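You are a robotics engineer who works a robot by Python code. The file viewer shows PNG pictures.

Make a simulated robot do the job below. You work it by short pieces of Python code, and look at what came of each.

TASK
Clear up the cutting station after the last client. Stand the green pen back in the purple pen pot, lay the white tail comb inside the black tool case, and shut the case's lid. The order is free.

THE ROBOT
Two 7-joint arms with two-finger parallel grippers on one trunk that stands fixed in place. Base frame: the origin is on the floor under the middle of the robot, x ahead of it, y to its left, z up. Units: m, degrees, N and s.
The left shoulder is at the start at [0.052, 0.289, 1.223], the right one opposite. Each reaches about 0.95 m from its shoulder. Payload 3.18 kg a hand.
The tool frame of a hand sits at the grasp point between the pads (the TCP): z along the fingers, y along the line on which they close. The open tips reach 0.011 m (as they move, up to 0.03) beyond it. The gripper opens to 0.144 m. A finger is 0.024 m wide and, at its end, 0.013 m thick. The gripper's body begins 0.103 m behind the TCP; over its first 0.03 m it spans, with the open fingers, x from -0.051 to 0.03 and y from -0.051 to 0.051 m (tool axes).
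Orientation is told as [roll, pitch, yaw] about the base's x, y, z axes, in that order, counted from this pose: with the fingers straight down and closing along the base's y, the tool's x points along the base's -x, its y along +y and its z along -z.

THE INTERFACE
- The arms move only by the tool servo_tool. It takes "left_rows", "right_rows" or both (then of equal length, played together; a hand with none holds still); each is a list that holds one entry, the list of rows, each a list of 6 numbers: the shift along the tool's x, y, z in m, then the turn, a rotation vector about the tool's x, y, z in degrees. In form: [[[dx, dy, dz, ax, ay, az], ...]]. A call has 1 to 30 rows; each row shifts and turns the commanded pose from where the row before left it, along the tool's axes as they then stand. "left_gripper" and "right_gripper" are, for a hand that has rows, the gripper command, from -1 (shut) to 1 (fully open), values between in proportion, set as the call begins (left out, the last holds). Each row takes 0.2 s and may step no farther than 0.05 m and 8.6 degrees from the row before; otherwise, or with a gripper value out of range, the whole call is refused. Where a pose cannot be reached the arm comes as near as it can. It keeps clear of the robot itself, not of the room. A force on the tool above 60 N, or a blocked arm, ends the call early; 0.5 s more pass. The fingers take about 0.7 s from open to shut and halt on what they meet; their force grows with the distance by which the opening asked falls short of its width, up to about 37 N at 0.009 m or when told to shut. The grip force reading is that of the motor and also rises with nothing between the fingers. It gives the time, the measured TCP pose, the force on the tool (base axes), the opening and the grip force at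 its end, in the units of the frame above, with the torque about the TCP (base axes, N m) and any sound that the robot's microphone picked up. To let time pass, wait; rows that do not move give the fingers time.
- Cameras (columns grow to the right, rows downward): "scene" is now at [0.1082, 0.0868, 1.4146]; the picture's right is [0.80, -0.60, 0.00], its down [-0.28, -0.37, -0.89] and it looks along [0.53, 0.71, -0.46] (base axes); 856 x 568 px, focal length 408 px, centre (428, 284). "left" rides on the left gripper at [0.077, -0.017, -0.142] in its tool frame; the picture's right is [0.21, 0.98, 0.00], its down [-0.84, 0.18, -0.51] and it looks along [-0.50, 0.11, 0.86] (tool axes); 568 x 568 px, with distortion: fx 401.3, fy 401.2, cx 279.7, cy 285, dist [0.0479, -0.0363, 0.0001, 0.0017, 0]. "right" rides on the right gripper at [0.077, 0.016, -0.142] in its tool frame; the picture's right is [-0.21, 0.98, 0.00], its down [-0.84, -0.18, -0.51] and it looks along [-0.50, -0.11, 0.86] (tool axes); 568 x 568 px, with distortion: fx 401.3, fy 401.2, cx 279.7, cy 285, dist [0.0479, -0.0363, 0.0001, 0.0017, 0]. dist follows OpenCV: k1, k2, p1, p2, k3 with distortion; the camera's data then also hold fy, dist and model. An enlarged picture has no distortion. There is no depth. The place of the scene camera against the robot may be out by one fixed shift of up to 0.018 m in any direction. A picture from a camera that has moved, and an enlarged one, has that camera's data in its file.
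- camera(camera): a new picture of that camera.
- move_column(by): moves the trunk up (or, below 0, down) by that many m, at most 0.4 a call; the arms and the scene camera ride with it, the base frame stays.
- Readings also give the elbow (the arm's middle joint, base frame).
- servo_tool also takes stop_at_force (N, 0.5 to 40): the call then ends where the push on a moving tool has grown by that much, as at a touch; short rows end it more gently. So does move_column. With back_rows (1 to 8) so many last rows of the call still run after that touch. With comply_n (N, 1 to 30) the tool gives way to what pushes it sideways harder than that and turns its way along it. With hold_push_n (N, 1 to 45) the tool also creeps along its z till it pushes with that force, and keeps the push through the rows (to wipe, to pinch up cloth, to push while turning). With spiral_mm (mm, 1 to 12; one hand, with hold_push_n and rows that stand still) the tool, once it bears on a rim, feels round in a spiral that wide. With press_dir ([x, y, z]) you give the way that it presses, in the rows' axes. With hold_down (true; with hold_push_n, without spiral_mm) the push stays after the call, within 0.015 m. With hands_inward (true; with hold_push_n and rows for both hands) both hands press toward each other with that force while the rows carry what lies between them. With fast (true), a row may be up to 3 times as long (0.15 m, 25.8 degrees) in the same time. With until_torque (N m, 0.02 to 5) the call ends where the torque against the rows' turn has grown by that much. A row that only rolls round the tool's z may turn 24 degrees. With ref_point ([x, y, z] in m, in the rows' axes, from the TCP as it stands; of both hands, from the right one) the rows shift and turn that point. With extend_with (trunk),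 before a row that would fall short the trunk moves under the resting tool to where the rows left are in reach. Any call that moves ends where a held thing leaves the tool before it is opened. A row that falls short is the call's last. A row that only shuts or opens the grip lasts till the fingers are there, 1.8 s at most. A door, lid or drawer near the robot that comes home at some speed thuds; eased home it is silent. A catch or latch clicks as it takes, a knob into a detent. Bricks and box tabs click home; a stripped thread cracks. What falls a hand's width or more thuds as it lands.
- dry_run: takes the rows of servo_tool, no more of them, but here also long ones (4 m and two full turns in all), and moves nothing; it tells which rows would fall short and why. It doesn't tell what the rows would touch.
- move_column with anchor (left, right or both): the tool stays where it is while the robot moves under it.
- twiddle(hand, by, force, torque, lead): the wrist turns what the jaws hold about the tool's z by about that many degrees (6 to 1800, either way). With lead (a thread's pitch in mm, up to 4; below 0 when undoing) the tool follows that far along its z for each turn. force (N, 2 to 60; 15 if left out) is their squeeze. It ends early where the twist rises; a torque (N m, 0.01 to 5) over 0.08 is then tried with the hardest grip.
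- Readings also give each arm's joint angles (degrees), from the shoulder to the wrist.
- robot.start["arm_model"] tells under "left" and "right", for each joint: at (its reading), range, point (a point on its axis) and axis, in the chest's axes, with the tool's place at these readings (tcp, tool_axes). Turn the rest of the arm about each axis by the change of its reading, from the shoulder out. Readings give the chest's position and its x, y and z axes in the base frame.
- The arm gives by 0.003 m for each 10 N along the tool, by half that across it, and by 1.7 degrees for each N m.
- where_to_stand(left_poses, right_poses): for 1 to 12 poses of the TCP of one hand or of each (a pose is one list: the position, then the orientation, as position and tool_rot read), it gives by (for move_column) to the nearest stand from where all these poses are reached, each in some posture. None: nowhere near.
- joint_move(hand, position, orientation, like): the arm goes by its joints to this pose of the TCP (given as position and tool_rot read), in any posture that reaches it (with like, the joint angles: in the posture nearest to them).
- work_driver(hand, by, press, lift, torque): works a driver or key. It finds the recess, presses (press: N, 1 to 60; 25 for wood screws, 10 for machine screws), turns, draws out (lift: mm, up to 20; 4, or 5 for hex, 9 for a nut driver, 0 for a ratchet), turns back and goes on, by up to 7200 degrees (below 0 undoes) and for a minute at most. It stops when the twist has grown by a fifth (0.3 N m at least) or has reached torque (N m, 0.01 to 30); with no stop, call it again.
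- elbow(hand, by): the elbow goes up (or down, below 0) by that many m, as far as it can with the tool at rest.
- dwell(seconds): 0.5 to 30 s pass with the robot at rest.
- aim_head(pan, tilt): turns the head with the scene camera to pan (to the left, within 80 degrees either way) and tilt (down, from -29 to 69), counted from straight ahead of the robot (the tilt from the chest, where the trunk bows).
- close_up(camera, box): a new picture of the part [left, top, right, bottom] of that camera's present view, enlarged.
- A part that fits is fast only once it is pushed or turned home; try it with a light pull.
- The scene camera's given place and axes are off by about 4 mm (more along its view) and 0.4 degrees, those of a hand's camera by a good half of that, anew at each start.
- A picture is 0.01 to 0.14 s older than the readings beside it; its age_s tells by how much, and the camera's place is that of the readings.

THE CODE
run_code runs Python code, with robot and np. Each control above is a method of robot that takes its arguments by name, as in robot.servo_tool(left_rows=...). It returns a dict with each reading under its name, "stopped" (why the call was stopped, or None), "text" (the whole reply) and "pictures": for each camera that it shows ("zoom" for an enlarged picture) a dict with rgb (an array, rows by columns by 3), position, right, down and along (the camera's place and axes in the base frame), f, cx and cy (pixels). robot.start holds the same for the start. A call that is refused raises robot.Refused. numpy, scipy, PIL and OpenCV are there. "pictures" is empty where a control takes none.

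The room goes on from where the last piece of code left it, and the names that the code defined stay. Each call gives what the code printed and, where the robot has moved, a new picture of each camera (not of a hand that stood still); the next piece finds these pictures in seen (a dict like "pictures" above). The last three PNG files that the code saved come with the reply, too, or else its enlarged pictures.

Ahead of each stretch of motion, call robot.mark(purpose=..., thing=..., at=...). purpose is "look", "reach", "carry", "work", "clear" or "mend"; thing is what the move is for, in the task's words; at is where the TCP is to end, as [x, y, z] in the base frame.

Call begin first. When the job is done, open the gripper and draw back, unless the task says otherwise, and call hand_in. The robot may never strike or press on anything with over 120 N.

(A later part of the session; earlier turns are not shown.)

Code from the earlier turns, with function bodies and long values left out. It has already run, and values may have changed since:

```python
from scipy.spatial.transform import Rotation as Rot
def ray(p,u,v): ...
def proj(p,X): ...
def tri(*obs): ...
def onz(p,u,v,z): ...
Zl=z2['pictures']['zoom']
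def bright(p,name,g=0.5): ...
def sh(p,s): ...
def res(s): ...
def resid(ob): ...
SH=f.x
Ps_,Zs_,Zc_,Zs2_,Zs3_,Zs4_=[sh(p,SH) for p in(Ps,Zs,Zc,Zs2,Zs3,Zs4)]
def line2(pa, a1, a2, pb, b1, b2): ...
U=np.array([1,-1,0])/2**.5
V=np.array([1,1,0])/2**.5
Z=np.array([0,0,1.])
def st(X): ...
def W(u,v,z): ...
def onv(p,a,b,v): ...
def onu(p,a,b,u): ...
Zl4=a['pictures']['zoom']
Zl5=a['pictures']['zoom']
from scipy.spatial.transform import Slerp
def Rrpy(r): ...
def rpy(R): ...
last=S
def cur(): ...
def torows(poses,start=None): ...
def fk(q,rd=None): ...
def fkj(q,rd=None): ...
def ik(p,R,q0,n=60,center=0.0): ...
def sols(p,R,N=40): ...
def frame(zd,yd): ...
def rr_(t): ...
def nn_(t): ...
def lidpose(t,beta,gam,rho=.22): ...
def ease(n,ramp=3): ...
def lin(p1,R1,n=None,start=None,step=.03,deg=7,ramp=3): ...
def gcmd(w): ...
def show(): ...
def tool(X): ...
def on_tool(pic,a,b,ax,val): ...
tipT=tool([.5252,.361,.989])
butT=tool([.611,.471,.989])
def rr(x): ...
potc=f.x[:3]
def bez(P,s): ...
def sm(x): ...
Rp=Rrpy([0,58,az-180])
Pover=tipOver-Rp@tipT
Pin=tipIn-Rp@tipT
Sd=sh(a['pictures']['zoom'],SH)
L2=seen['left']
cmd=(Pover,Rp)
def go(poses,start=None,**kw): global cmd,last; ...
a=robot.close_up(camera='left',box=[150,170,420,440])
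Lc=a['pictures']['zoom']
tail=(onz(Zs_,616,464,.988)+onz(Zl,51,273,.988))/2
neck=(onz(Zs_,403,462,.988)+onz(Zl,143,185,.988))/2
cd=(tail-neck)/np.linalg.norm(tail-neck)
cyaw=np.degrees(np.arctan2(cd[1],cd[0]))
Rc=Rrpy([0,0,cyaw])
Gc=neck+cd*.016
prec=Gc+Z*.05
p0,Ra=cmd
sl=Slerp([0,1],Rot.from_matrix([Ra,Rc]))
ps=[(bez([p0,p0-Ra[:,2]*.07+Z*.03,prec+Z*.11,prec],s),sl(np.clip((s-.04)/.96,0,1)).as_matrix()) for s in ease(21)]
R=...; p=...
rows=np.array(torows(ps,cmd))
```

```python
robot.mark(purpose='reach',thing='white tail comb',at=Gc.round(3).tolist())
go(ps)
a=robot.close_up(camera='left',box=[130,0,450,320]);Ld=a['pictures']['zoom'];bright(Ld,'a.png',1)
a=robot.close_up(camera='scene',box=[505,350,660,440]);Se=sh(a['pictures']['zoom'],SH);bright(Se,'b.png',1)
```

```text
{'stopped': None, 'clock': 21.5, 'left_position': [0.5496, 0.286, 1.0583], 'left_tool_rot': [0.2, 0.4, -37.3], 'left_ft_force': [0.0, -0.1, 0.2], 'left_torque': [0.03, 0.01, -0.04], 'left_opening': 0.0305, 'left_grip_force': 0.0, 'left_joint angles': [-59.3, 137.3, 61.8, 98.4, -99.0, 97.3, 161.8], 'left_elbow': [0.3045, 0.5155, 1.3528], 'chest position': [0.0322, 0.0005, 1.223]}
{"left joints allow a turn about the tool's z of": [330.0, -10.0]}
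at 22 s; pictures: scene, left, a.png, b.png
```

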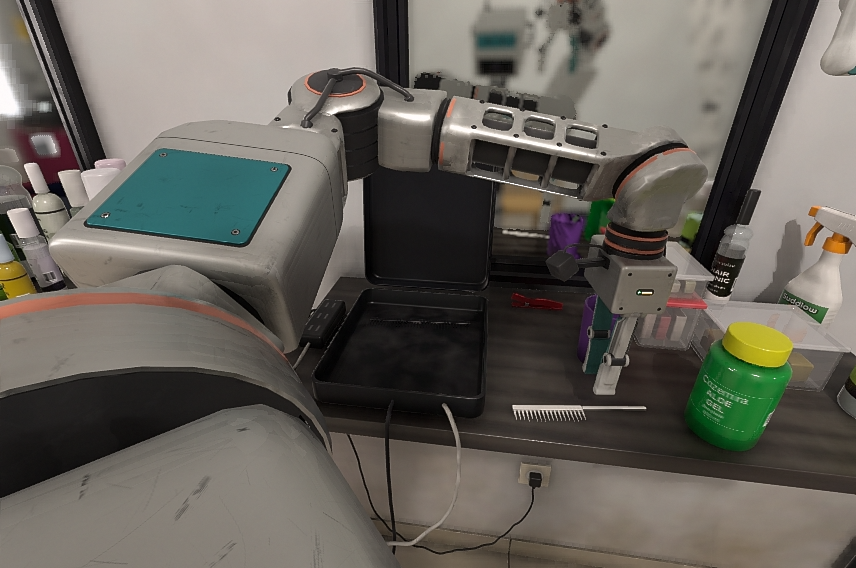

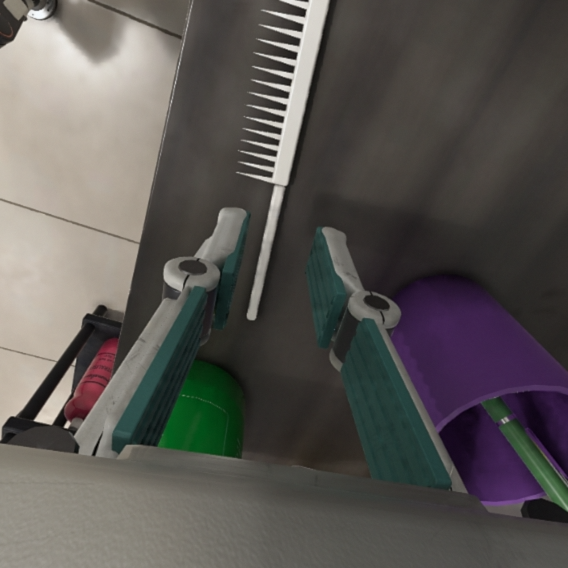

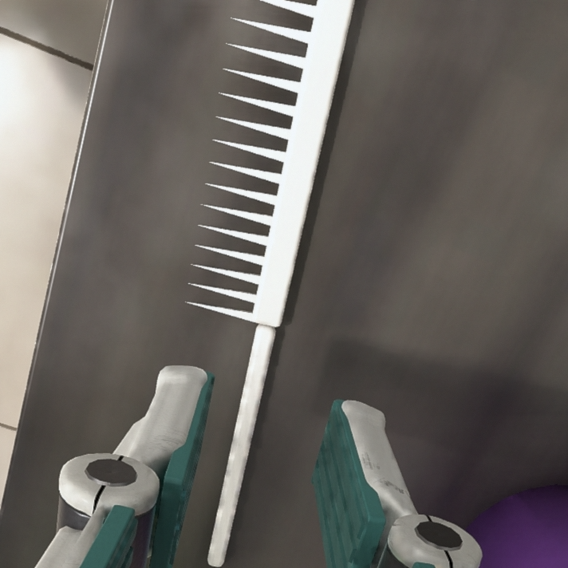

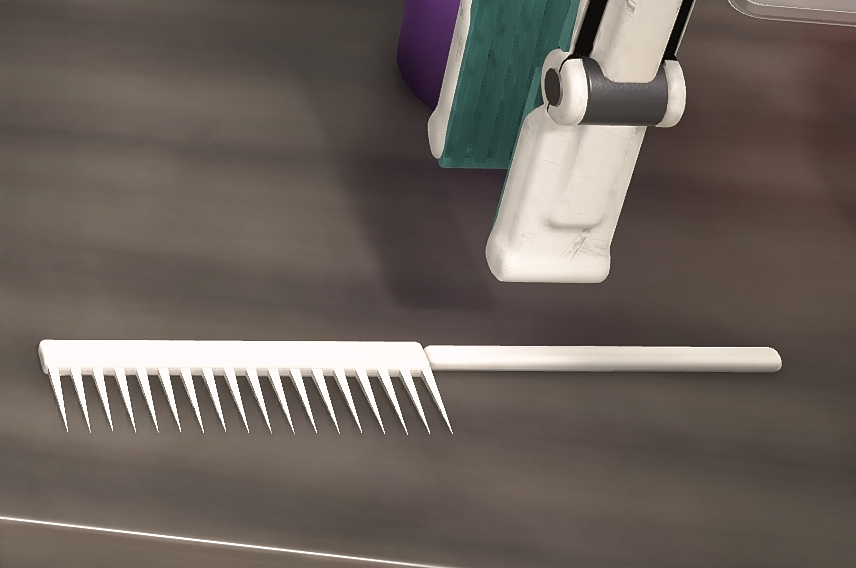

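```python
print(tri((Ld,186,302),(Se,452,433)),tri((Ld,215,565),(Se,778,358)))
neck=onz(Ld,266,325,.9875);tail=onz(Ld,215,565,.9875);print(neck,tail,tool(neck),tool(tail))
cd=(tail-neck)/np.linalg.norm(tail-neck);cyaw=np.degrees(np.arctan2(cd[1],cd[0]));print(cyaw)
Rc=Rrpy([0,0,cyaw]);Gc=neck+cd*.017;Gc[2]=1.0135
go(lin(Gc,Rc,n=5),start=cur(),left_gripper=gcmd(.02))
p,R=cur()
if last['left_ft_force'][2]<2:
    go([(p-Z*.001*i,R) for i in range(1,8)],start=(p,R),stop_at_force=1.5)
```

```text
(array([0.5166, 0.2756, 0.992 ]), [0.0013, 0.0013]) (array([0.6014, 0.241 , 0.9941]), [0.0009, 0.0009])
[0.5347 0.2922 0.9875] [0.6063 0.2379 0.9875] [ 0.0151 -0.0044  0.0709] [-0.0747 -0.0042  0.0703]
-37.18508445191069
{'stopped': None, 'clock': 22.9, 'left_position': [0.5467, 0.282, 1.0147], 'left_tool_rot': [-0.3, -0.1, -37.3], 'left_ft_force': [-0.6, 0.1, -0.8], 'left_torque': [0.02, -0.02, 0.01], 'left_opening': 0.0204, 'left_grip_force': 0.1, 'left_joint angles': [-61.8, 137.7, 58.1, 100.2, -97.7, 89.1, 166.2], 'left_elbow': [0.3112, 0.5143, 1.3409], 'chest position': [0.0332, -0.0005, 1.2246]}
{"left joints allow a turn about the tool's z of": [330.0, 0.0]}
{'stopped': "stopped in row 7 (left hand): the force on the tool changed by as much as was asked; the commanded pose now lies on the row's line, as far along as the tool got", 'clock': 24.9, 'left_position': [0.5478, 0.2807, 1.0095], 'left_tool_rot': [-0.3, -0.1, -37.3], 'left_ft_force': [0.3, -0.2, 1.0], 'left_torque': [-0.02, -0.02, 0.01], 'left_opening': 0.0204, 'left_grip_force': 0.0, 'left_joint angles': [-62.2, 137.8, 58.0, 100.3, -97.8, 88.4, 166.7], 'left_elbow': [0.3141, 0.5163, 1.3404], 'chest position': [0.0331, -0.0004, 1.2246]}
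{"left joints allow a turn about the tool's z of": [340.0, 0.0], 'stopped in row 7 (left hand)': "the force on the tool changed by as much as was asked; the commanded pose now lies on the row's line, as far along as the tool got"}
at 25 s; pictures: scene, left
```

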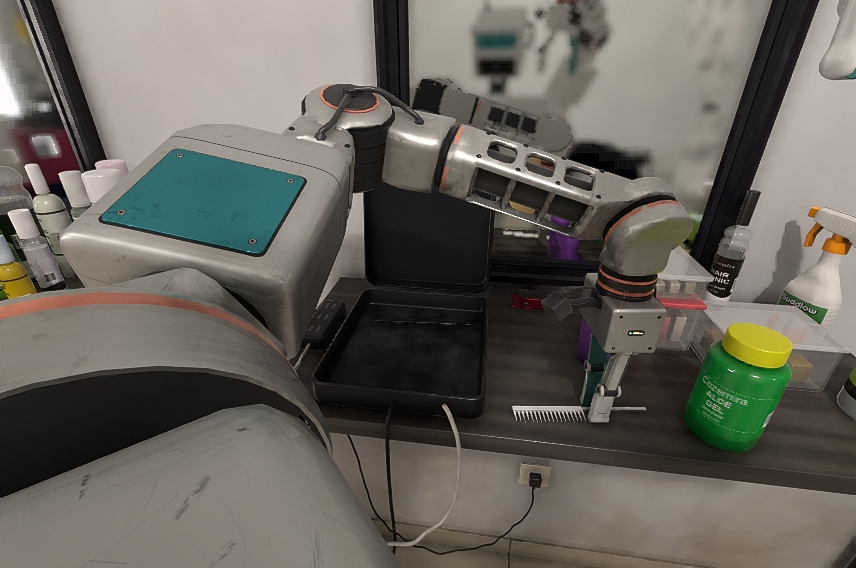

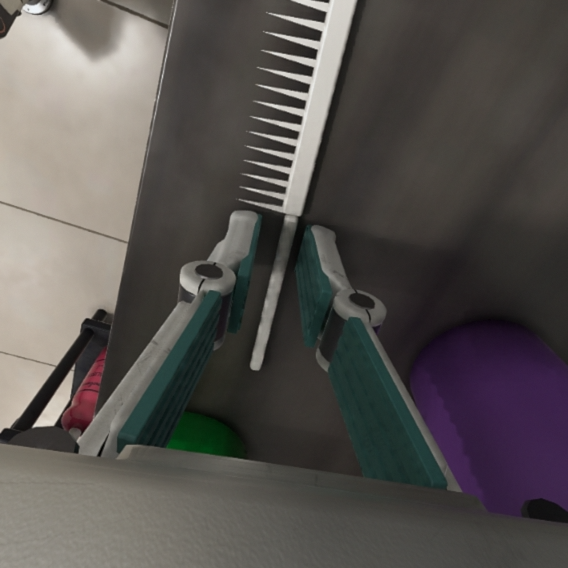

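```python
p,R=cmd
go([(p-Z*.0004,R),(p-Z*.0008,R),(p-Z*.0008,R)],left_gripper=-1)
a=robot.close_up(camera='left',box=[190,150,390,380]);bright(a['pictures']['zoom'],'a.png',.7)
```

```text
{'stopped': None, 'clock': 26.2, 'left_position': [0.5479, 0.2817, 1.0101], 'left_tool_rot': [-0.3, -0.4, -37.3], 'left_ft_force': [0.2, -1.3, 2.0], 'left_torque': [-0.04, -0.03, 0.01], 'left_opening': 0.0056, 'left_grip_force': 36.1, 'left_joint angles': [-62.3, 137.7, 58.0, 100.2, -97.8, 88.2, 166.6], 'left_elbow': [0.3154, 0.5107, 1.3394], 'chest position': [0.033, -0.0005, 1.2247]}
{"left joints allow a turn about the tool's z of": [340.0, 0.0]}
at 26 s; pictures: scene, left, a.png
```

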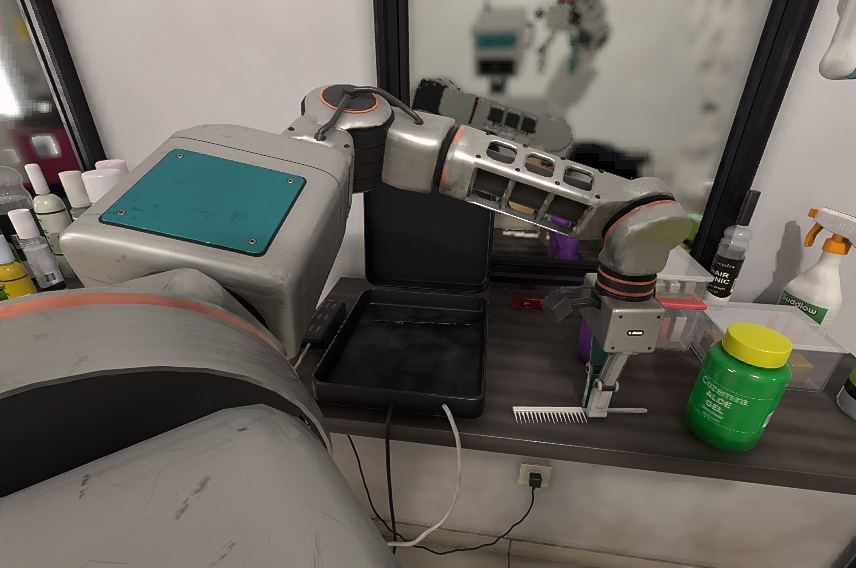

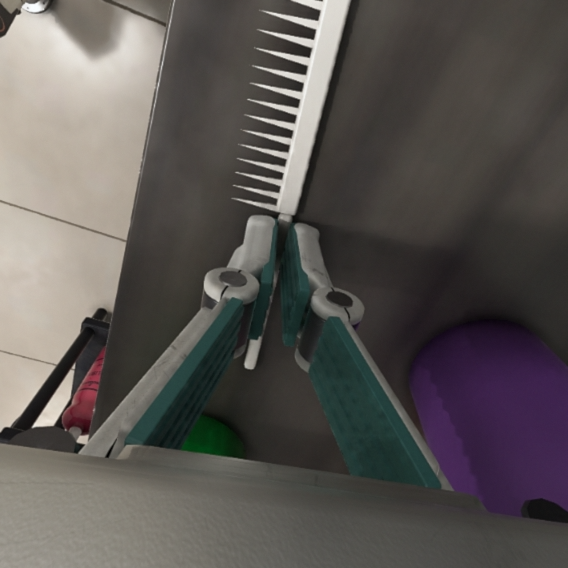

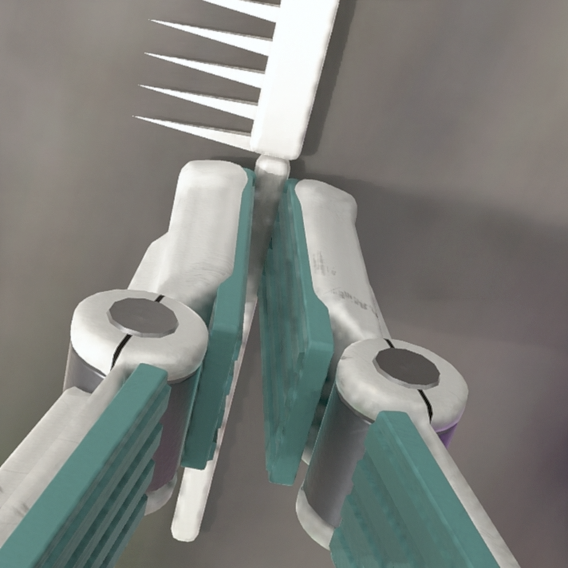

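```python
p0,Ra=cmd;Rk=Rrpy([0,0,-45]);K=W(-.070,.665,1.014);Kover=K+Z*.05
sl=Slerp([0,1],Rot.from_matrix([Ra,Rk]))
ps=[(bez([p0,p0+Z*.09,p0+Z*.10,K+Z*.09+U*.03,Kover],s),sl(min(s,1)).as_matrix()) for s in ease(16)]
for p,R in ps: print(st(p),st(p+R@[.112,0,.025]),st(p+R@[-.074,0,.025]))
rows=np.array(torows(ps,cmd));print(np.linalg.norm(rows[:,:3],axis=1).max())
d=robot.dry_run(left_rows=[torows(ps+[(K,Rk)],cmd)])['text'];print(d)
if d.startswith('every'):
    robot.mark(purpose='carry',thing='white tail comb',at=K.round(3).tolist())
    go(ps)
    a=robot.close_up(camera='scene',box=[300,290,510,430]);Sf=sh(a['pictures']['zoom'],SH);bright(Sf,'a.png',.7)
```

```text
[0.1889 0.5858 1.0148] [0.0779 0.571  0.9896] [0.2623 0.5955 0.99  ]
[0.1887 0.5859 1.0285] [0.0776 0.5717 1.0034] [0.2621 0.5951 1.0037]
[0.1872 0.5864 1.0472] [0.076  0.5732 1.022 ] [0.2607 0.595  1.0223]
[0.1825 0.588  1.0637] [0.0712 0.5759 1.0386] [0.2561 0.5959 1.0389]
[0.1734 0.5911 1.0765] [0.062  0.5802 1.0514] [0.2471 0.5982 1.0516]
[0.1593 0.5959 1.0859] [0.0478 0.5861 1.0608] [0.2331 0.6023 1.061 ]
[0.1399 0.6024 1.0923] [0.0283 0.5937 1.0672] [0.2137 0.6081 1.0674]
[0.1155 0.6106 1.096 ] [0.0038 0.603  1.0709] [0.1893 0.6155 1.0711]
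[0.0868 0.62   1.0973] [-0.025   0.6136  1.0722] [0.1607 0.6242 1.0723]
[0.055  0.6303 1.0963] [-0.0569  0.625   1.0712] [0.1289 0.6337 1.0714]
[0.0219 0.6407 1.0933] [-0.09    0.6365  1.0682] [0.0959 0.6434 1.0683]
[-0.0103  0.6505  1.0882] [-0.1222  0.6474  1.0631] [0.0637 0.6525 1.0632]
[-0.0389  0.6586  1.081 ] [-0.1509  0.6567  1.056 ] [0.0351 0.6598 1.0561]
[-0.0589  0.6634  1.0728] [-0.1709  0.6625  1.0478] [0.0151 0.664  1.0478]
[-0.0676  0.6649  1.0667] [-0.1796  0.6646  1.0417] [0.0064 0.665  1.0417]
[-0.07   0.665  1.064] [-0.182  0.665  1.039] [0.004 0.665 1.039]
0.03482877353026238
every row is in reach
{'stopped': None, 'clock': 29.8, 'left_position': [0.4196, 0.5209, 1.0632], 'left_tool_rot': [-0.2, -0.1, -44.8], 'left_ft_force': [-0.4, -0.5, -0.1], 'left_torque': [0.01, -0.03, 0.0], 'left_opening': 0.0056, 'left_grip_force': 36.2, 'left_joint angles': [-25.5, 99.3, 34.8, 111.8, -117.6, 116.1, 123.4], 'left_elbow': [0.1073, 0.6475, 1.2806], 'chest position': [0.0331, -0.0003, 1.2247]}
{"left joints allow a turn about the tool's z of": [300.0, -50.0]}
at 30 s; pictures: scene, left, a.png
```

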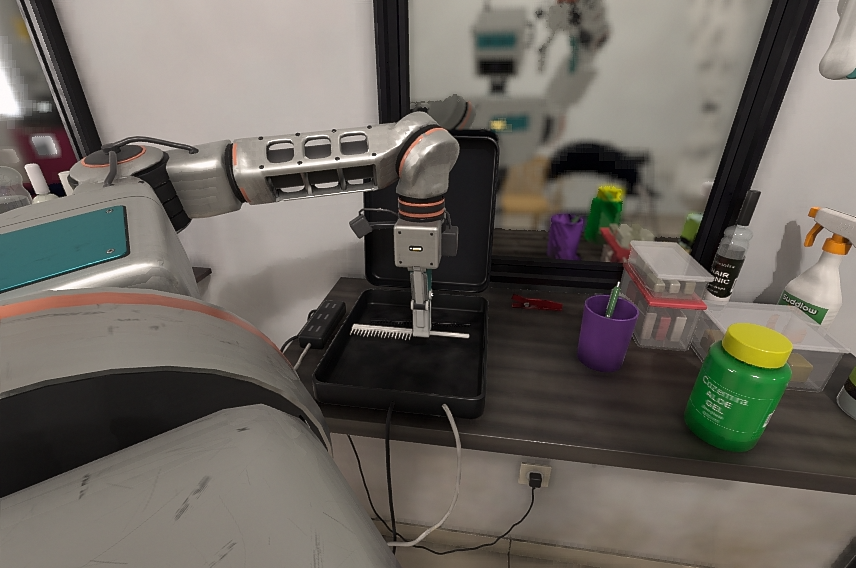

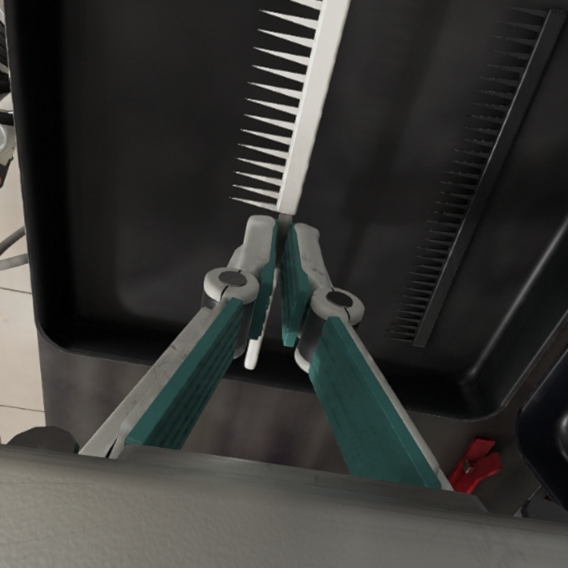

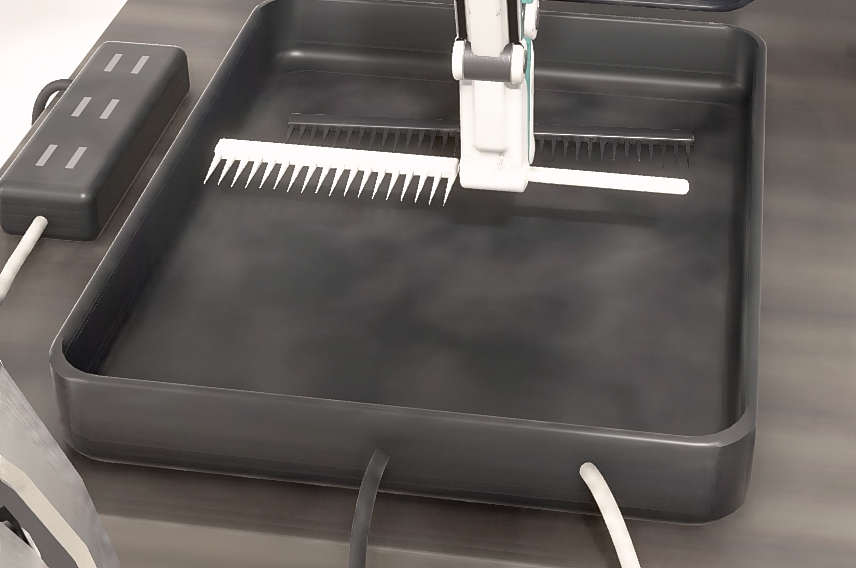

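```python
L3=seen['left']
print(st(onv(Sf,215,143,.667)),st(onv(Sf,689,187,.665)),st(onz(Sf,163,190,1.021)),st(onz(Sf,751,190,1.021)),st(onz(L3,250,390,1.021)))
K1=W(-.070,.665,1.020)
go(lin(K1,Rk,n=5,start=cmd))
if last['left_ft_force'][2]<2:
    go([(K1-Z*.0012*i,Rk) for i in range(1,10)],stop_at_force=1.5)
```

```text
[-0.1846  0.667   1.0444] [0.0041 0.665  1.0434] [-0.2078  0.6646  1.021 ] [0.0284 0.6988 1.021 ] [0.0382 0.6693 1.021 ]
{'stopped': None, 'clock': 31.2, 'left_position': [0.4202, 0.5204, 1.0194], 'left_tool_rot': [-0.1, -0.1, -44.9], 'left_ft_force': [0.4, 0.3, -0.8], 'left_torque': [-0.02, 0.01, 0.02], 'left_opening': 0.0056, 'left_grip_force': 35.8, 'left_joint angles': [-29.2, 97.7, 32.7, 113.2, -117.8, 109.1, 127.2], 'left_elbow': [0.1067, 0.645, 1.2694], 'chest position': [0.0331, -0.0003, 1.2247]}
{"left joints allow a turn about the tool's z of": [300.0, -40.0]}
{'stopped': "stopped in row 7 (left hand): the force on the tool changed by as much as was asked; the commanded pose now lies on the row's line, as far along as the tool got", 'clock': 33.1, 'left_position': [0.4207, 0.5205, 1.0136], 'left_tool_rot': [-0.1, -0.1, -44.8], 'left_ft_force': [1.5, -0.4, 1.4], 'left_torque': [-0.03, 0.0, 0.0], 'left_opening': 0.0056, 'left_grip_force': 36.5, 'left_joint angles': [-29.7, 97.6, 32.3, 113.3, -117.7, 108.1, 127.8], 'left_elbow': [0.1066, 0.6453, 1.2677], 'chest position': [0.0331, -0.0004, 1.2247]}
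{"left joints allow a turn about the tool's z of": [300.0, -40.0], 'stopped in row 7 (left hand)': "the force on the tool changed by as much as was asked; the commanded pose now lies on the row's line, as far along as the tool got"}
at 33 s; pictures: scene, left
```

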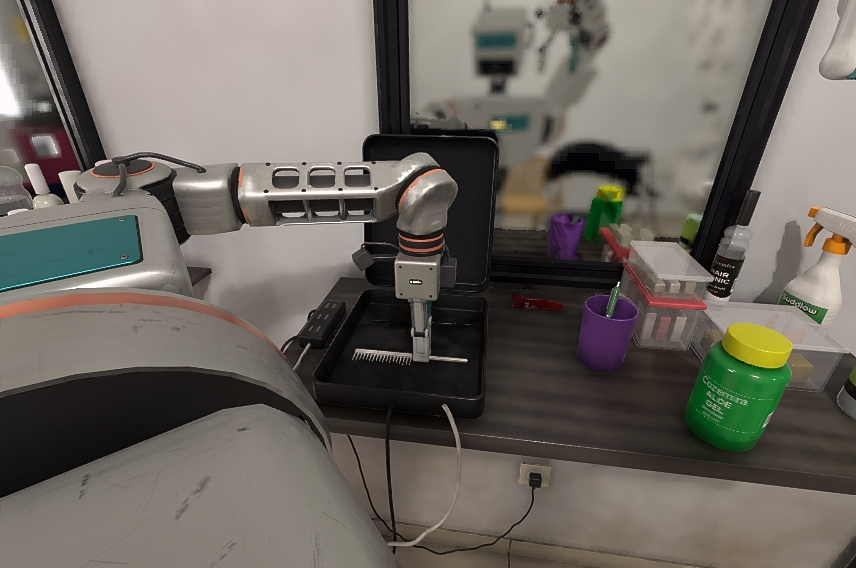

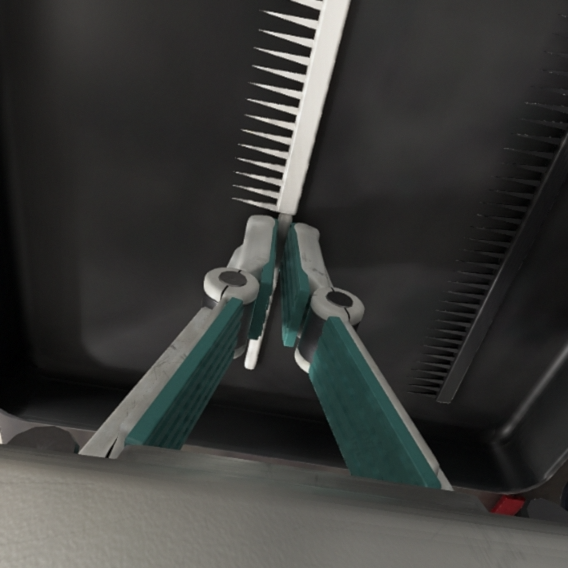

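```python
H=W(-.212,.837,1.022)
def onplane(p,a,b,X,n):
    o,d=ray(p,a,b);return o+d*((X-o)@n)/(d@n)
def lidc(X,t=101): X=np.array(X)-H;return np.array([X@U,X@rr_(t),X@nn_(t)])
top=H+.291*rr_(101)
print([lidc(onplane(Zl4,a,b,top,rr_(101))) for a,b in[(300,172),(300,268),(450,116),(450,215)]])
print([lidc(onplane(Zl5,a,b,H+.008*rr_(101),rr_(101))) for a,b in[(450,78),(450,140),(450,160)]])
def lidpose(t,beta,gam,ins=.018,off=.012,rho=.22):
    b,g=np.radians([beta,gam])
    d=np.cos(g)*(np.cos(b)*U+np.sin(b)*nn_(t))-np.sin(g)*rr_(t)
    R=frame(d,-np.sin(b)*U+np.cos(b)*nn_(t))
    return H+rho*rr_(t)+off*nn_(t)+d*(ins-.026),R
Ppre,Rpre=lidpose(101,18,35,ins=-.035)
p0,Ra=cmd;sl=Slerp([0,1],Rot.from_matrix([Ra,Rpre]))
ps=[(p0+Z*.0005,Ra),(p0+Z*.002,Ra)]+[(bez([p0+Z*.002,p0+Z*.13,Ppre-V*.09-U*.01,Ppre],s),sl(sm((s-.05)/.95)).as_matrix()) for s in ease(16)]
for p,R in ps: print(st(p),st(p+R@[0,.04,.026]),st(p-R[:,2]*.25))
rows=np.array(torows(ps,cmd));print(np.linalg.norm(rows[:,:3],axis=1).max(),np.linalg.norm(rows[:,3:],axis=1).max())
arc=[lidpose(t,np.interp(t,[5,101],[-36,18]),np.interp(t,[5,101],[0,35])) for t in(101,85,70,55,40,25,10,0)]
print(robot.dry_run(left_rows=[torows(ps+arc,cmd)])['text'])
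q=np.array(last['left_joint angles'])
for p,R in ps[::3]+arc:
    q,e,pts=ik(p,R,q,center=5);print('   ',q.round(0),round(e,4),st(pts[3]).round(2),st(pts[5]).round(2))
```

```text
[array([ 0.1086,  0.291 , -0.0103]), array([0.1214, 0.291 , 0.0304]), array([ 0.0798,  0.291 , -0.0109]), array([0.0908, 0.291 , 0.0302])]
[array([ 0.1687,  0.008 , -0.0039]), array([0.1843, 0.008 , 0.0256]), array([0.1895, 0.008 , 0.0356])]
[-0.0706  0.6655  1.0141] [-0.0707  0.7055  0.988 ] [-0.071   0.666   1.2641]
[-0.0706  0.6655  1.0156] [-0.0707  0.7055  0.9895] [-0.071   0.666   1.2656]
[-0.0707  0.6656  1.0223] [-0.0708  0.7056  0.9962] [-0.0712  0.6661  1.2723]
[-0.0726  0.6668  1.0385] [-0.0727  0.7068  1.0124] [-0.0731  0.6673  1.2885]
[-0.0793  0.6713  1.0641] [-0.0793  0.7113  1.038 ] [-0.084   0.6718  1.3141]
[-0.0915  0.6796  1.0921] [-0.091   0.7195  1.066 ] [-0.1075  0.6802  1.3416]
[-0.1075  0.6911  1.1192] [-0.1063  0.731   1.0931] [-0.1406  0.6914  1.367 ]
[-0.1264  0.7053  1.1451] [-0.1244  0.7452  1.1191] [-0.1808  0.7045  1.3892]
[-0.1472  0.7217  1.1696] [-0.1442  0.7617  1.1437] [-0.2253  0.7189  1.4071]
[-0.1688  0.7402  1.1923] [-0.1648  0.7802  1.1666] [-0.2714  0.734   1.4202]
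[-0.1903  0.7601  1.2128] [-0.1853  0.8002  1.1875] [-0.3164  0.7494  1.4284]
[-0.2105  0.7811  1.2309] [-0.2047  0.8214  1.206 ] [-0.3578  0.7651  1.4322]
[-0.2286  0.8028  1.2461] [-0.222   0.8433  1.2218] [-0.3937  0.7811  1.4326]
[-0.2435  0.8247  1.2583] [-0.2363  0.8654  1.2344] [-0.4223  0.7977  1.4309]
[-0.2541  0.8466  1.267 ] [-0.2465  0.8874  1.2435] [-0.4424  0.8152  1.4283]
[-0.2592  0.8658  1.2716] [-0.2513  0.9067  1.2484] [-0.4525  0.8318  1.4264]
[-0.2599  0.8775  1.2728] [-0.252   0.9185  1.2497] [-0.4545  0.8429  1.4259]
[-0.2595  0.8823  1.273 ] [-0.2516  0.9232  1.2498] [-0.4543  0.8475  1.4258]
0.036330161180946105 6.6733823305019175
every row is in reach
    [ -17.  102.   16.  113. -111.  101.  131.] 0.0 [-0.38  0.53  1.3 ] [-0.07  0.67  1.27]
    [  -9.  108.    7.  113. -103.   96.  130.] 0.0 [-0.37  0.52  1.34] [-0.07  0.67  1.29]
    [ 13. 113.  -8. 106. -93.  99. 119.] 0.0 [-0.4   0.48  1.36] [-0.14  0.69  1.37]
    [ 31. 115. -24.  90. -80. 100. 104.] 0.0 [-0.44  0.45  1.36] [-0.27  0.73  1.42]
    [ 29. 113. -25.  66. -68. 105.  91.] 0.0 [-0.43  0.46  1.35] [-0.39  0.78  1.43]
    [ -4. 110.  -2.  35. -61. 118.  74.] 0.0 [-0.38  0.51  1.35] [-0.45  0.83  1.43]
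    [-13. 109.   3.  38. -53. 109.  79.] 0.0 [-0.37  0.53  1.34] [-0.41  0.85  1.39]
    [ 51. 107. -45.  66. -53.  93.  76.] 0.0 [-0.45  0.45  1.3 ] [-0.44  0.78  1.36]
    [ 67. 115. -64.  79. -42.  87.  57.] 0.0 [-0.49  0.4   1.29] [-0.45  0.74  1.33]
    [ 76. 120. -74.  88. -40.  88.  37.] 0.0 [-0.51  0.37  1.27] [-0.46  0.7   1.29]
    [ 80. 124. -81.  94. -42.  90.  17.] 0.0 [-0.51  0.35  1.26] [-0.45  0.68  1.26]
    [ 80. 126. -85.  99. -46.  90.  -0.] 0.0 [-0.52  0.33  1.26] [-0.45  0.66  1.24]
    [ 78. 128. -88. 105. -50.  83. -13.] 0.0 [-0.52  0.32  1.27] [-0.43  0.64  1.21]
    [ 76. 130. -92. 109. -48.  73. -20.] 0.0 [-0.52  0.31  1.28] [-0.42  0.62  1.19]
at 33 s; pictures: scene
```

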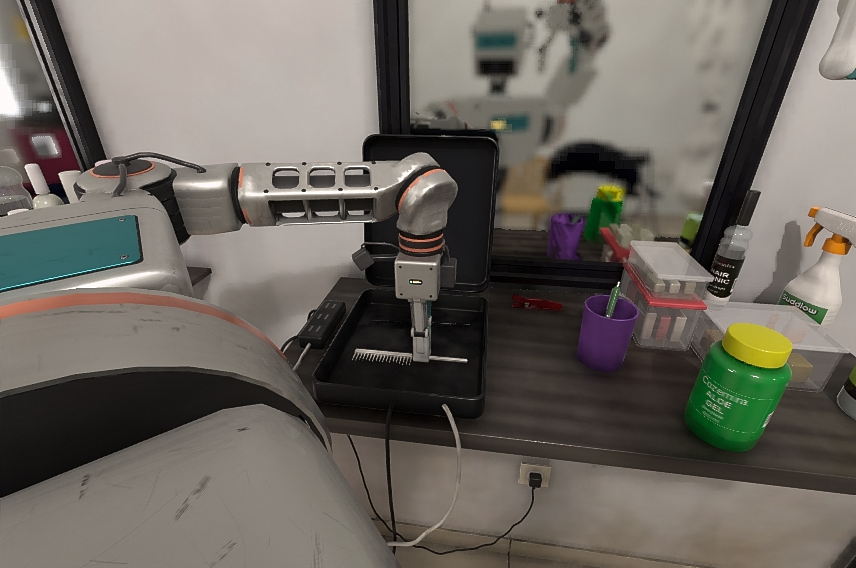

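```python
Ppre,Rpre=lidpose(101,20,30,ins=-.048,off=.012,rho=.21)
sl=Slerp([0,1],Rot.from_matrix([Ra,Rpre]))
ps=[(p0+Z*.0005,Ra),(p0+Z*.002,Ra)]+[(bez([p0+Z*.002,p0+Z*.13,Ppre-V*.10-U*.01,Ppre],s),sl(sm((s-.05)/.95)).as_matrix()) for s in ease(16)]
print(st(Ppre),st(Ppre+Rpre@[0,.044,.026]))
d=robot.dry_run(left_rows=[torows(ps,cmd)])['text'];print(d)
if d.startswith('every'):
    robot.mark(purpose='clear',thing='white tail comb',at=ps[1][0].round(3).tolist())
    go(ps[:2],left_gripper=gcmd(.058))
    robot.mark(purpose='reach',thing="the case's lid",at=lidpose(101,20,30,rho=.21)[0].round(3).tolist())
    go(ps[2:])
    a=robot.close_up(camera='left',box=[100,20,520,440]);Le=a['pictures']['zoom'];bright(Le,'a.png',.55)
    a=robot.close_up(camera='scene',box=[280,110,420,230]);Sg=sh(a['pictures']['zoom'],SH);bright(Sg,'b.png',.6)
```

```text
[-0.2722  0.8744  1.2664] [-0.2661  0.9201  1.2442]
every row is in reach
{'stopped': None, 'clock': 34.3, 'left_position': [0.4198, 0.5192, 1.0159], 'left_tool_rot': [0.0, 0.0, -44.8], 'left_ft_force': [-0.1, 0.9, 0.1], 'left_torque': [-0.03, -0.03, 0.0], 'left_opening': 0.0577, 'left_grip_force': 0.0, 'left_joint angles': [-29.4, 97.5, 32.3, 113.5, -117.9, 108.4, 127.8], 'left_elbow': [0.1066, 0.6453, 1.2677], 'chest position': [0.0331, -0.0004, 1.2247]}
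{"left joints allow a turn about the tool's z of": [300.0, -40.0]}
{'stopped': None, 'clock': 38.1, 'left_position': [0.4235, 0.8104, 1.2677], 'left_tool_rot': [-18.0, -55.1, -9.8], 'left_ft_force': [1.5, 0.0, 0.1], 'left_torque': [-0.04, 0.01, -0.03], 'left_opening': 0.0577, 'left_grip_force': 0.0, 'left_joint angles': [-11.9, 96.3, 44.1, 37.2, -97.4, 123.4, 81.4], 'left_elbow': [0.0856, 0.6474, 1.2801], 'chest position': [0.0314, 0.0007, 1.2251]}
{"left joints allow a turn about the tool's z of": [250.0, -90.0]}
at 38 s; pictures: scene, left, a.png, b.png
```

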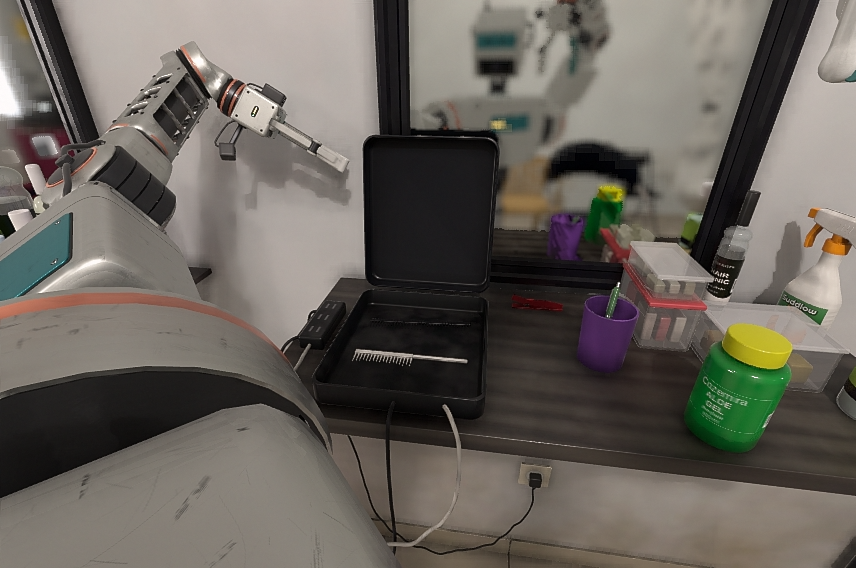

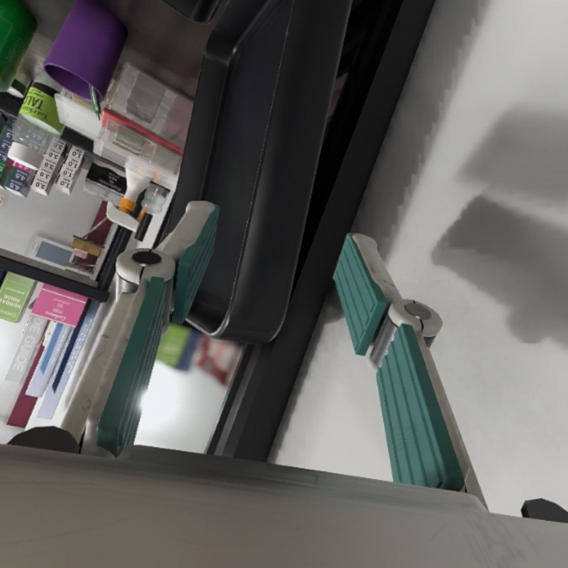

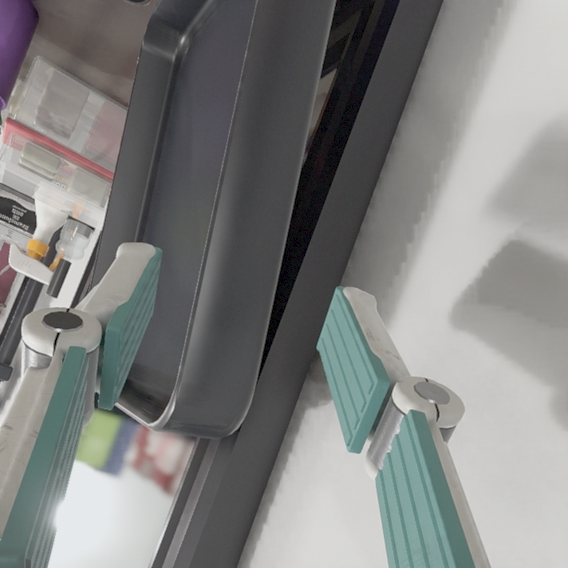

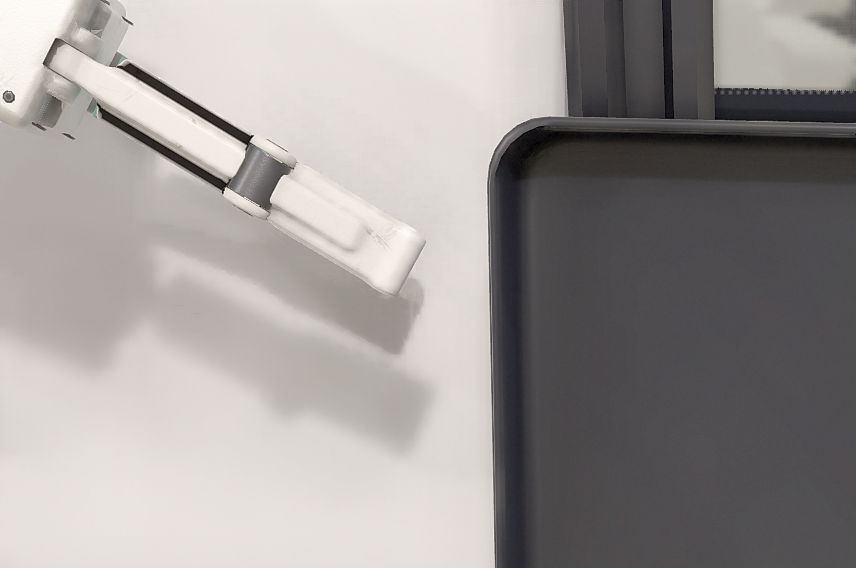

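```python
e=line2(Sg,(489,200),(495,560),Le,(256,0),(183,360));print('rim line',[st(x) for x in e],[lidc(x) for x in e])
for nm,pts,u in(('rim',[(256,0),(220,190),(183,360)],-.209),('back',[(335,0),(297,190),(258,378)],-.206),('top',[(170,432),(225,437)],-.205),('frame front',[(399,0),(330,200),(275,345)],-.192),('frame/wall',[(443,0),(343,280),(239,567)],-.192)):
    print(nm,[(st(onu(Le,a,b,u)),lidc(onu(Le,a,b,u))[1:]) for a,b in pts])
print([st(x) for x in line2(Sg,(563,0),(569,115),Le,(443,0),(239,567))],[st(x) for x in line2(Sg,(563,0),(569,115),Le,(399,0),(275,345))])
print(on_tool(Le,161,250,0,.012),on_tool(Le,337,288,0,.012),on_tool(Le,318,347,0,-.012))
p,R=cur();print([st(p+R@[x,y,.026]) for x in(-.012,.012) for y in(-.029,.029)])
print(proj(Sg,p+R@[-.012,-.036,.026]),proj(Sg,p+R@[.012,-.036,.026]))
```

```text
rim line [array([-0.2119,  0.88  ,  1.2788]), array([-0.2128,  0.8562,  1.1415])] [array([ 0.0001,  0.2603, -0.0068]), array([-0.0008,  0.121 , -0.004 ])]
rim [(array([-0.209 ,  0.8554,  1.1287]), array([ 0.1083, -0.0023])), (array([-0.209 ,  0.8697,  1.2062]), array([ 0.1871, -0.003 ])), (array([-0.209 ,  0.8806,  1.2761]), array([ 0.2578, -0.0057]))]
back [(array([-0.206 ,  0.8889,  1.1033]), array([0.0897, 0.0355])), (array([-0.206 ,  0.9035,  1.1879]), array([0.1756, 0.0336])), (array([-0.206 ,  0.9172,  1.2715]), array([0.2602, 0.0312]))]
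top [(array([-0.205 ,  0.8878,  1.3056]), array([ 0.2881, -0.0043])), (array([-0.205 ,  0.9124,  1.3005]), array([0.2878, 0.0209]))]
frame front [(array([-0.192 ,  0.9266,  1.0686]), array([0.0628, 0.0791])), (array([-0.192 ,  0.9284,  1.1773]), array([0.1699, 0.0601])), (array([-0.192 ,  0.9271,  1.2531]), array([0.2441, 0.0444]))]
frame/wall [(array([-0.192 ,  0.9511,  1.0512]), array([0.0504, 0.1064])), (array([-0.192 ,  0.9507,  1.2095]), array([0.2058, 0.0759])), (array([-0.192 ,  0.9497,  1.3575]), array([0.3508, 0.0466]))]
[array([-0.1961,  0.9471,  1.3447]), array([-0.1961,  0.9473,  1.3013])] [array([-0.1911,  0.9279,  1.3462]), array([-0.191 ,  0.9278,  1.3039])]
[ 0.012  -0.0294  0.0295] [0.012  0.0297 0.0271] [-0.012   0.0302  0.0292]
[array([-0.2369,  0.8548,  1.2685]), array([-0.2567,  0.9084,  1.2583]), array([-0.2481,  0.8469,  1.2488]), array([-0.2679,  0.9004,  1.2386])]
[408.0333 238.5144] [377.3704 295.553 ]
at 38 s; pictures: none, as the robot has not moved
```

```python
def lp(t,beta,gam,cu,cn,rho):
    b,g=np.radians([beta,gam])
    d=np.cos(g)*(np.cos(b)*U+np.sin(b)*nn_(t))-np.sin(g)*rr_(t)
    R=frame(d,-np.sin(b)*U+np.cos(b)*nn_(t))
    return H+rho*rr_(t)+cn*nn_(t)+cu*U-d*.027,R
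def arcpose(t):
    return lp(t,np.interp(t,[6,55,99.7],[-36,-5,15]),np.interp(t,[6,99.7],[0,30]),np.interp(t,[6,55,99.7],[.038,.028,.0235]),np.interp(t,[6,55,99.7],[.0145,.018,.015]),np.interp(t,[60,92],[.21,.185]))
Pe,Re=arcpose(99.7)
for nm,x in(('rear tip outer',[-.012,.042,.027]),('knuckle',[-.015,.052,-.03]),('body',[-.03,.051,-.103]),('body2',[-.03,.051,-.165]),('wrist',[0,0,-.25])): print(nm,st(Pe+Re@x))
p0,Ra=cur();sl=Slerp([0,1],Rot.from_matrix([Ra,Re]))
ps=[(bez([p0,Pe-Re[:,2]*.045,Pe],s),sl(min(1,s*1.2)).as_matrix()) for s in ease(8)]
d=robot.dry_run(left_rows=[torows(ps+[arcpose(t) for t in np.linspace(95,3,16)])])['text'];print(d)
if d.startswith('every'):
    go(ps,start=cur())
    a=robot.close_up(camera='left',box=[130,90,450,410]);Le=a['pictures']['zoom'];bright(Le,'a.png',.55)
    a=robot.close_up(camera='scene',box=[290,120,430,240]);Sg=sh(a['pictures']['zoom'],SH);bright(Sg,'b.png',.6)
```

```text
rear tip outer [-0.1936  0.9262  1.205 ]
knuckle [-0.2424  0.9288  1.2361]
body [-0.296   0.9219  1.2875]
body2 [-0.3478  0.9135  1.3204]
wrist [-0.4202  0.8451  1.3488]
every row is in reach
{'stopped': None, 'clock': 40.2, 'left_position': [0.4711, 0.7722, 1.2175], 'left_tool_rot': [-17.0, -56.5, -15.0], 'left_ft_force': [-4.5, 3.6, 4.6], 'left_torque': [0.12, -0.08, 0.27], 'left_opening': 0.0577, 'left_grip_force': 0.1, 'left_joint angles': [-19.0, 92.8, 41.8, 47.0, -82.9, 110.1, 86.4], 'left_elbow': [0.0881, 0.6507, 1.2564], 'chest position': [0.0316, 0.0007, 1.2264]}
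{"left joints allow a turn about the tool's z of": [250.0, -80.0]}
at 40 s; pictures: scene, left, a.png, b.png
```

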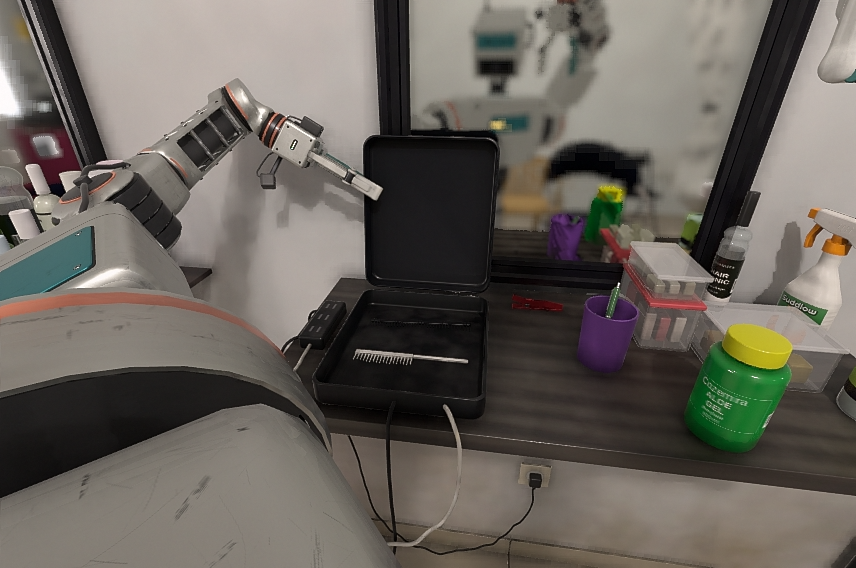

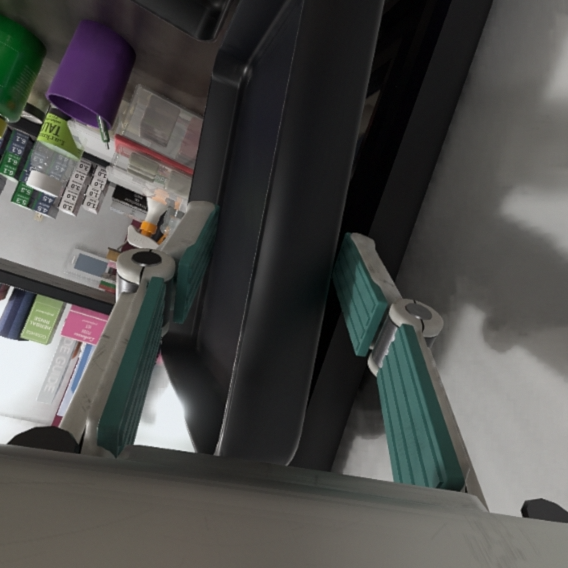

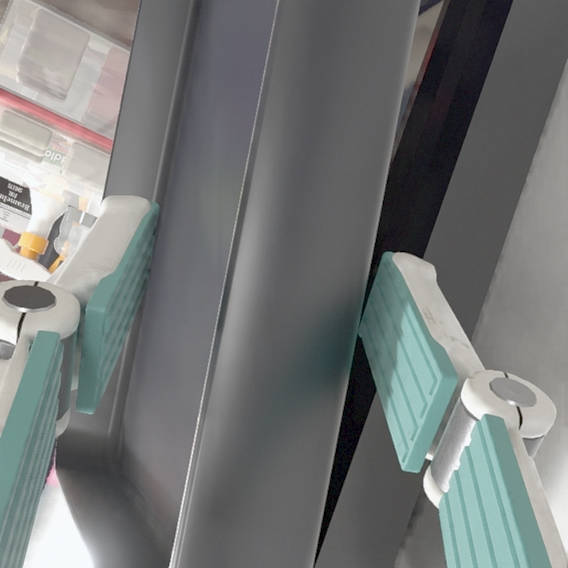

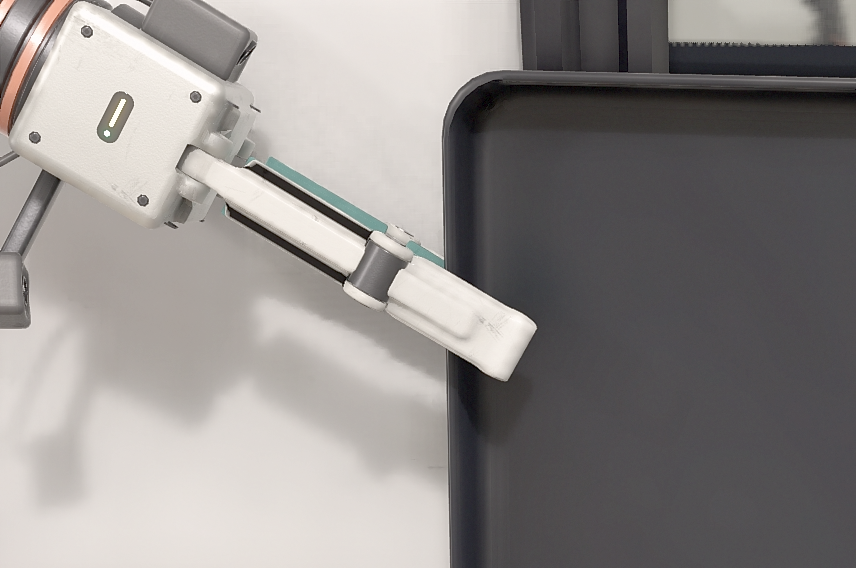

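```python
ts=99.7+(55-99.7)*ease(12,ramp=3)
ps=[]
for i,t in enumerate(ts):
    p,R=arcpose(t);ps.append((p-U*(.0025 if i<2 else .001 if i==2 else 0),R))
rows=np.array(torows(ps,cmd));print(np.linalg.norm(rows[:,:3],axis=1).max(),np.linalg.norm(rows[:,3:],axis=1).max())
d=robot.dry_run(left_rows=[torows(ps,cmd)])['text'];print(d)
if d.startswith('every'):
    robot.mark(purpose='work',thing="the case's lid",at=arcpose(6)[0].round(3).tolist())
    go(ps);print(last['text'][-300:])
    a=robot.close_up(camera='left',box=[130,90,450,410]);Le=a['pictures']['zoom'];bright(Le,'a.png',.55)
```

```text
0.01713221700051451 5.661084017905195
every row is in reach
{'stopped': None, 'clock': 43.2, 'left_position': [0.3681, 0.663, 1.2109], 'left_tool_rot': [64.4, -50.8, -109.6], 'left_ft_force': [0.7, -0.1, 0.2], 'left_torque': [-0.01, -0.02, -0.03], 'left_opening': 0.0577, 'left_grip_force': 0.0, 'left_joint angles': [-15.6, 59.1, 72.3, 87.5, -101.3, 120.8, 54.8], 'left_elbow': [0.0167, 0.616, 1.0662], 'chest position': [0.0326, 0.0005, 1.2248]}
{"left joints allow a turn about the tool's z of": [220.0, -120.0]}
1, -158.4]
right_elbow: [0.2453, -0.2526, 1.5354]
left joints allow a turn about the tool's z of: [220.0, -120.0]
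trunk travel left (down, up): [-0.304, 0.066]
chest position: [0.0326, 0.0005, 1.2248]
chest axes: [[1.0, 0.0, -0.0091], [0.0, 1.0, 0.0], [0.0091, 0.0, 1.0]]
head pan, tilt: [53.2, 27.6]
at 43 s; pictures: scene, left, a.png
```

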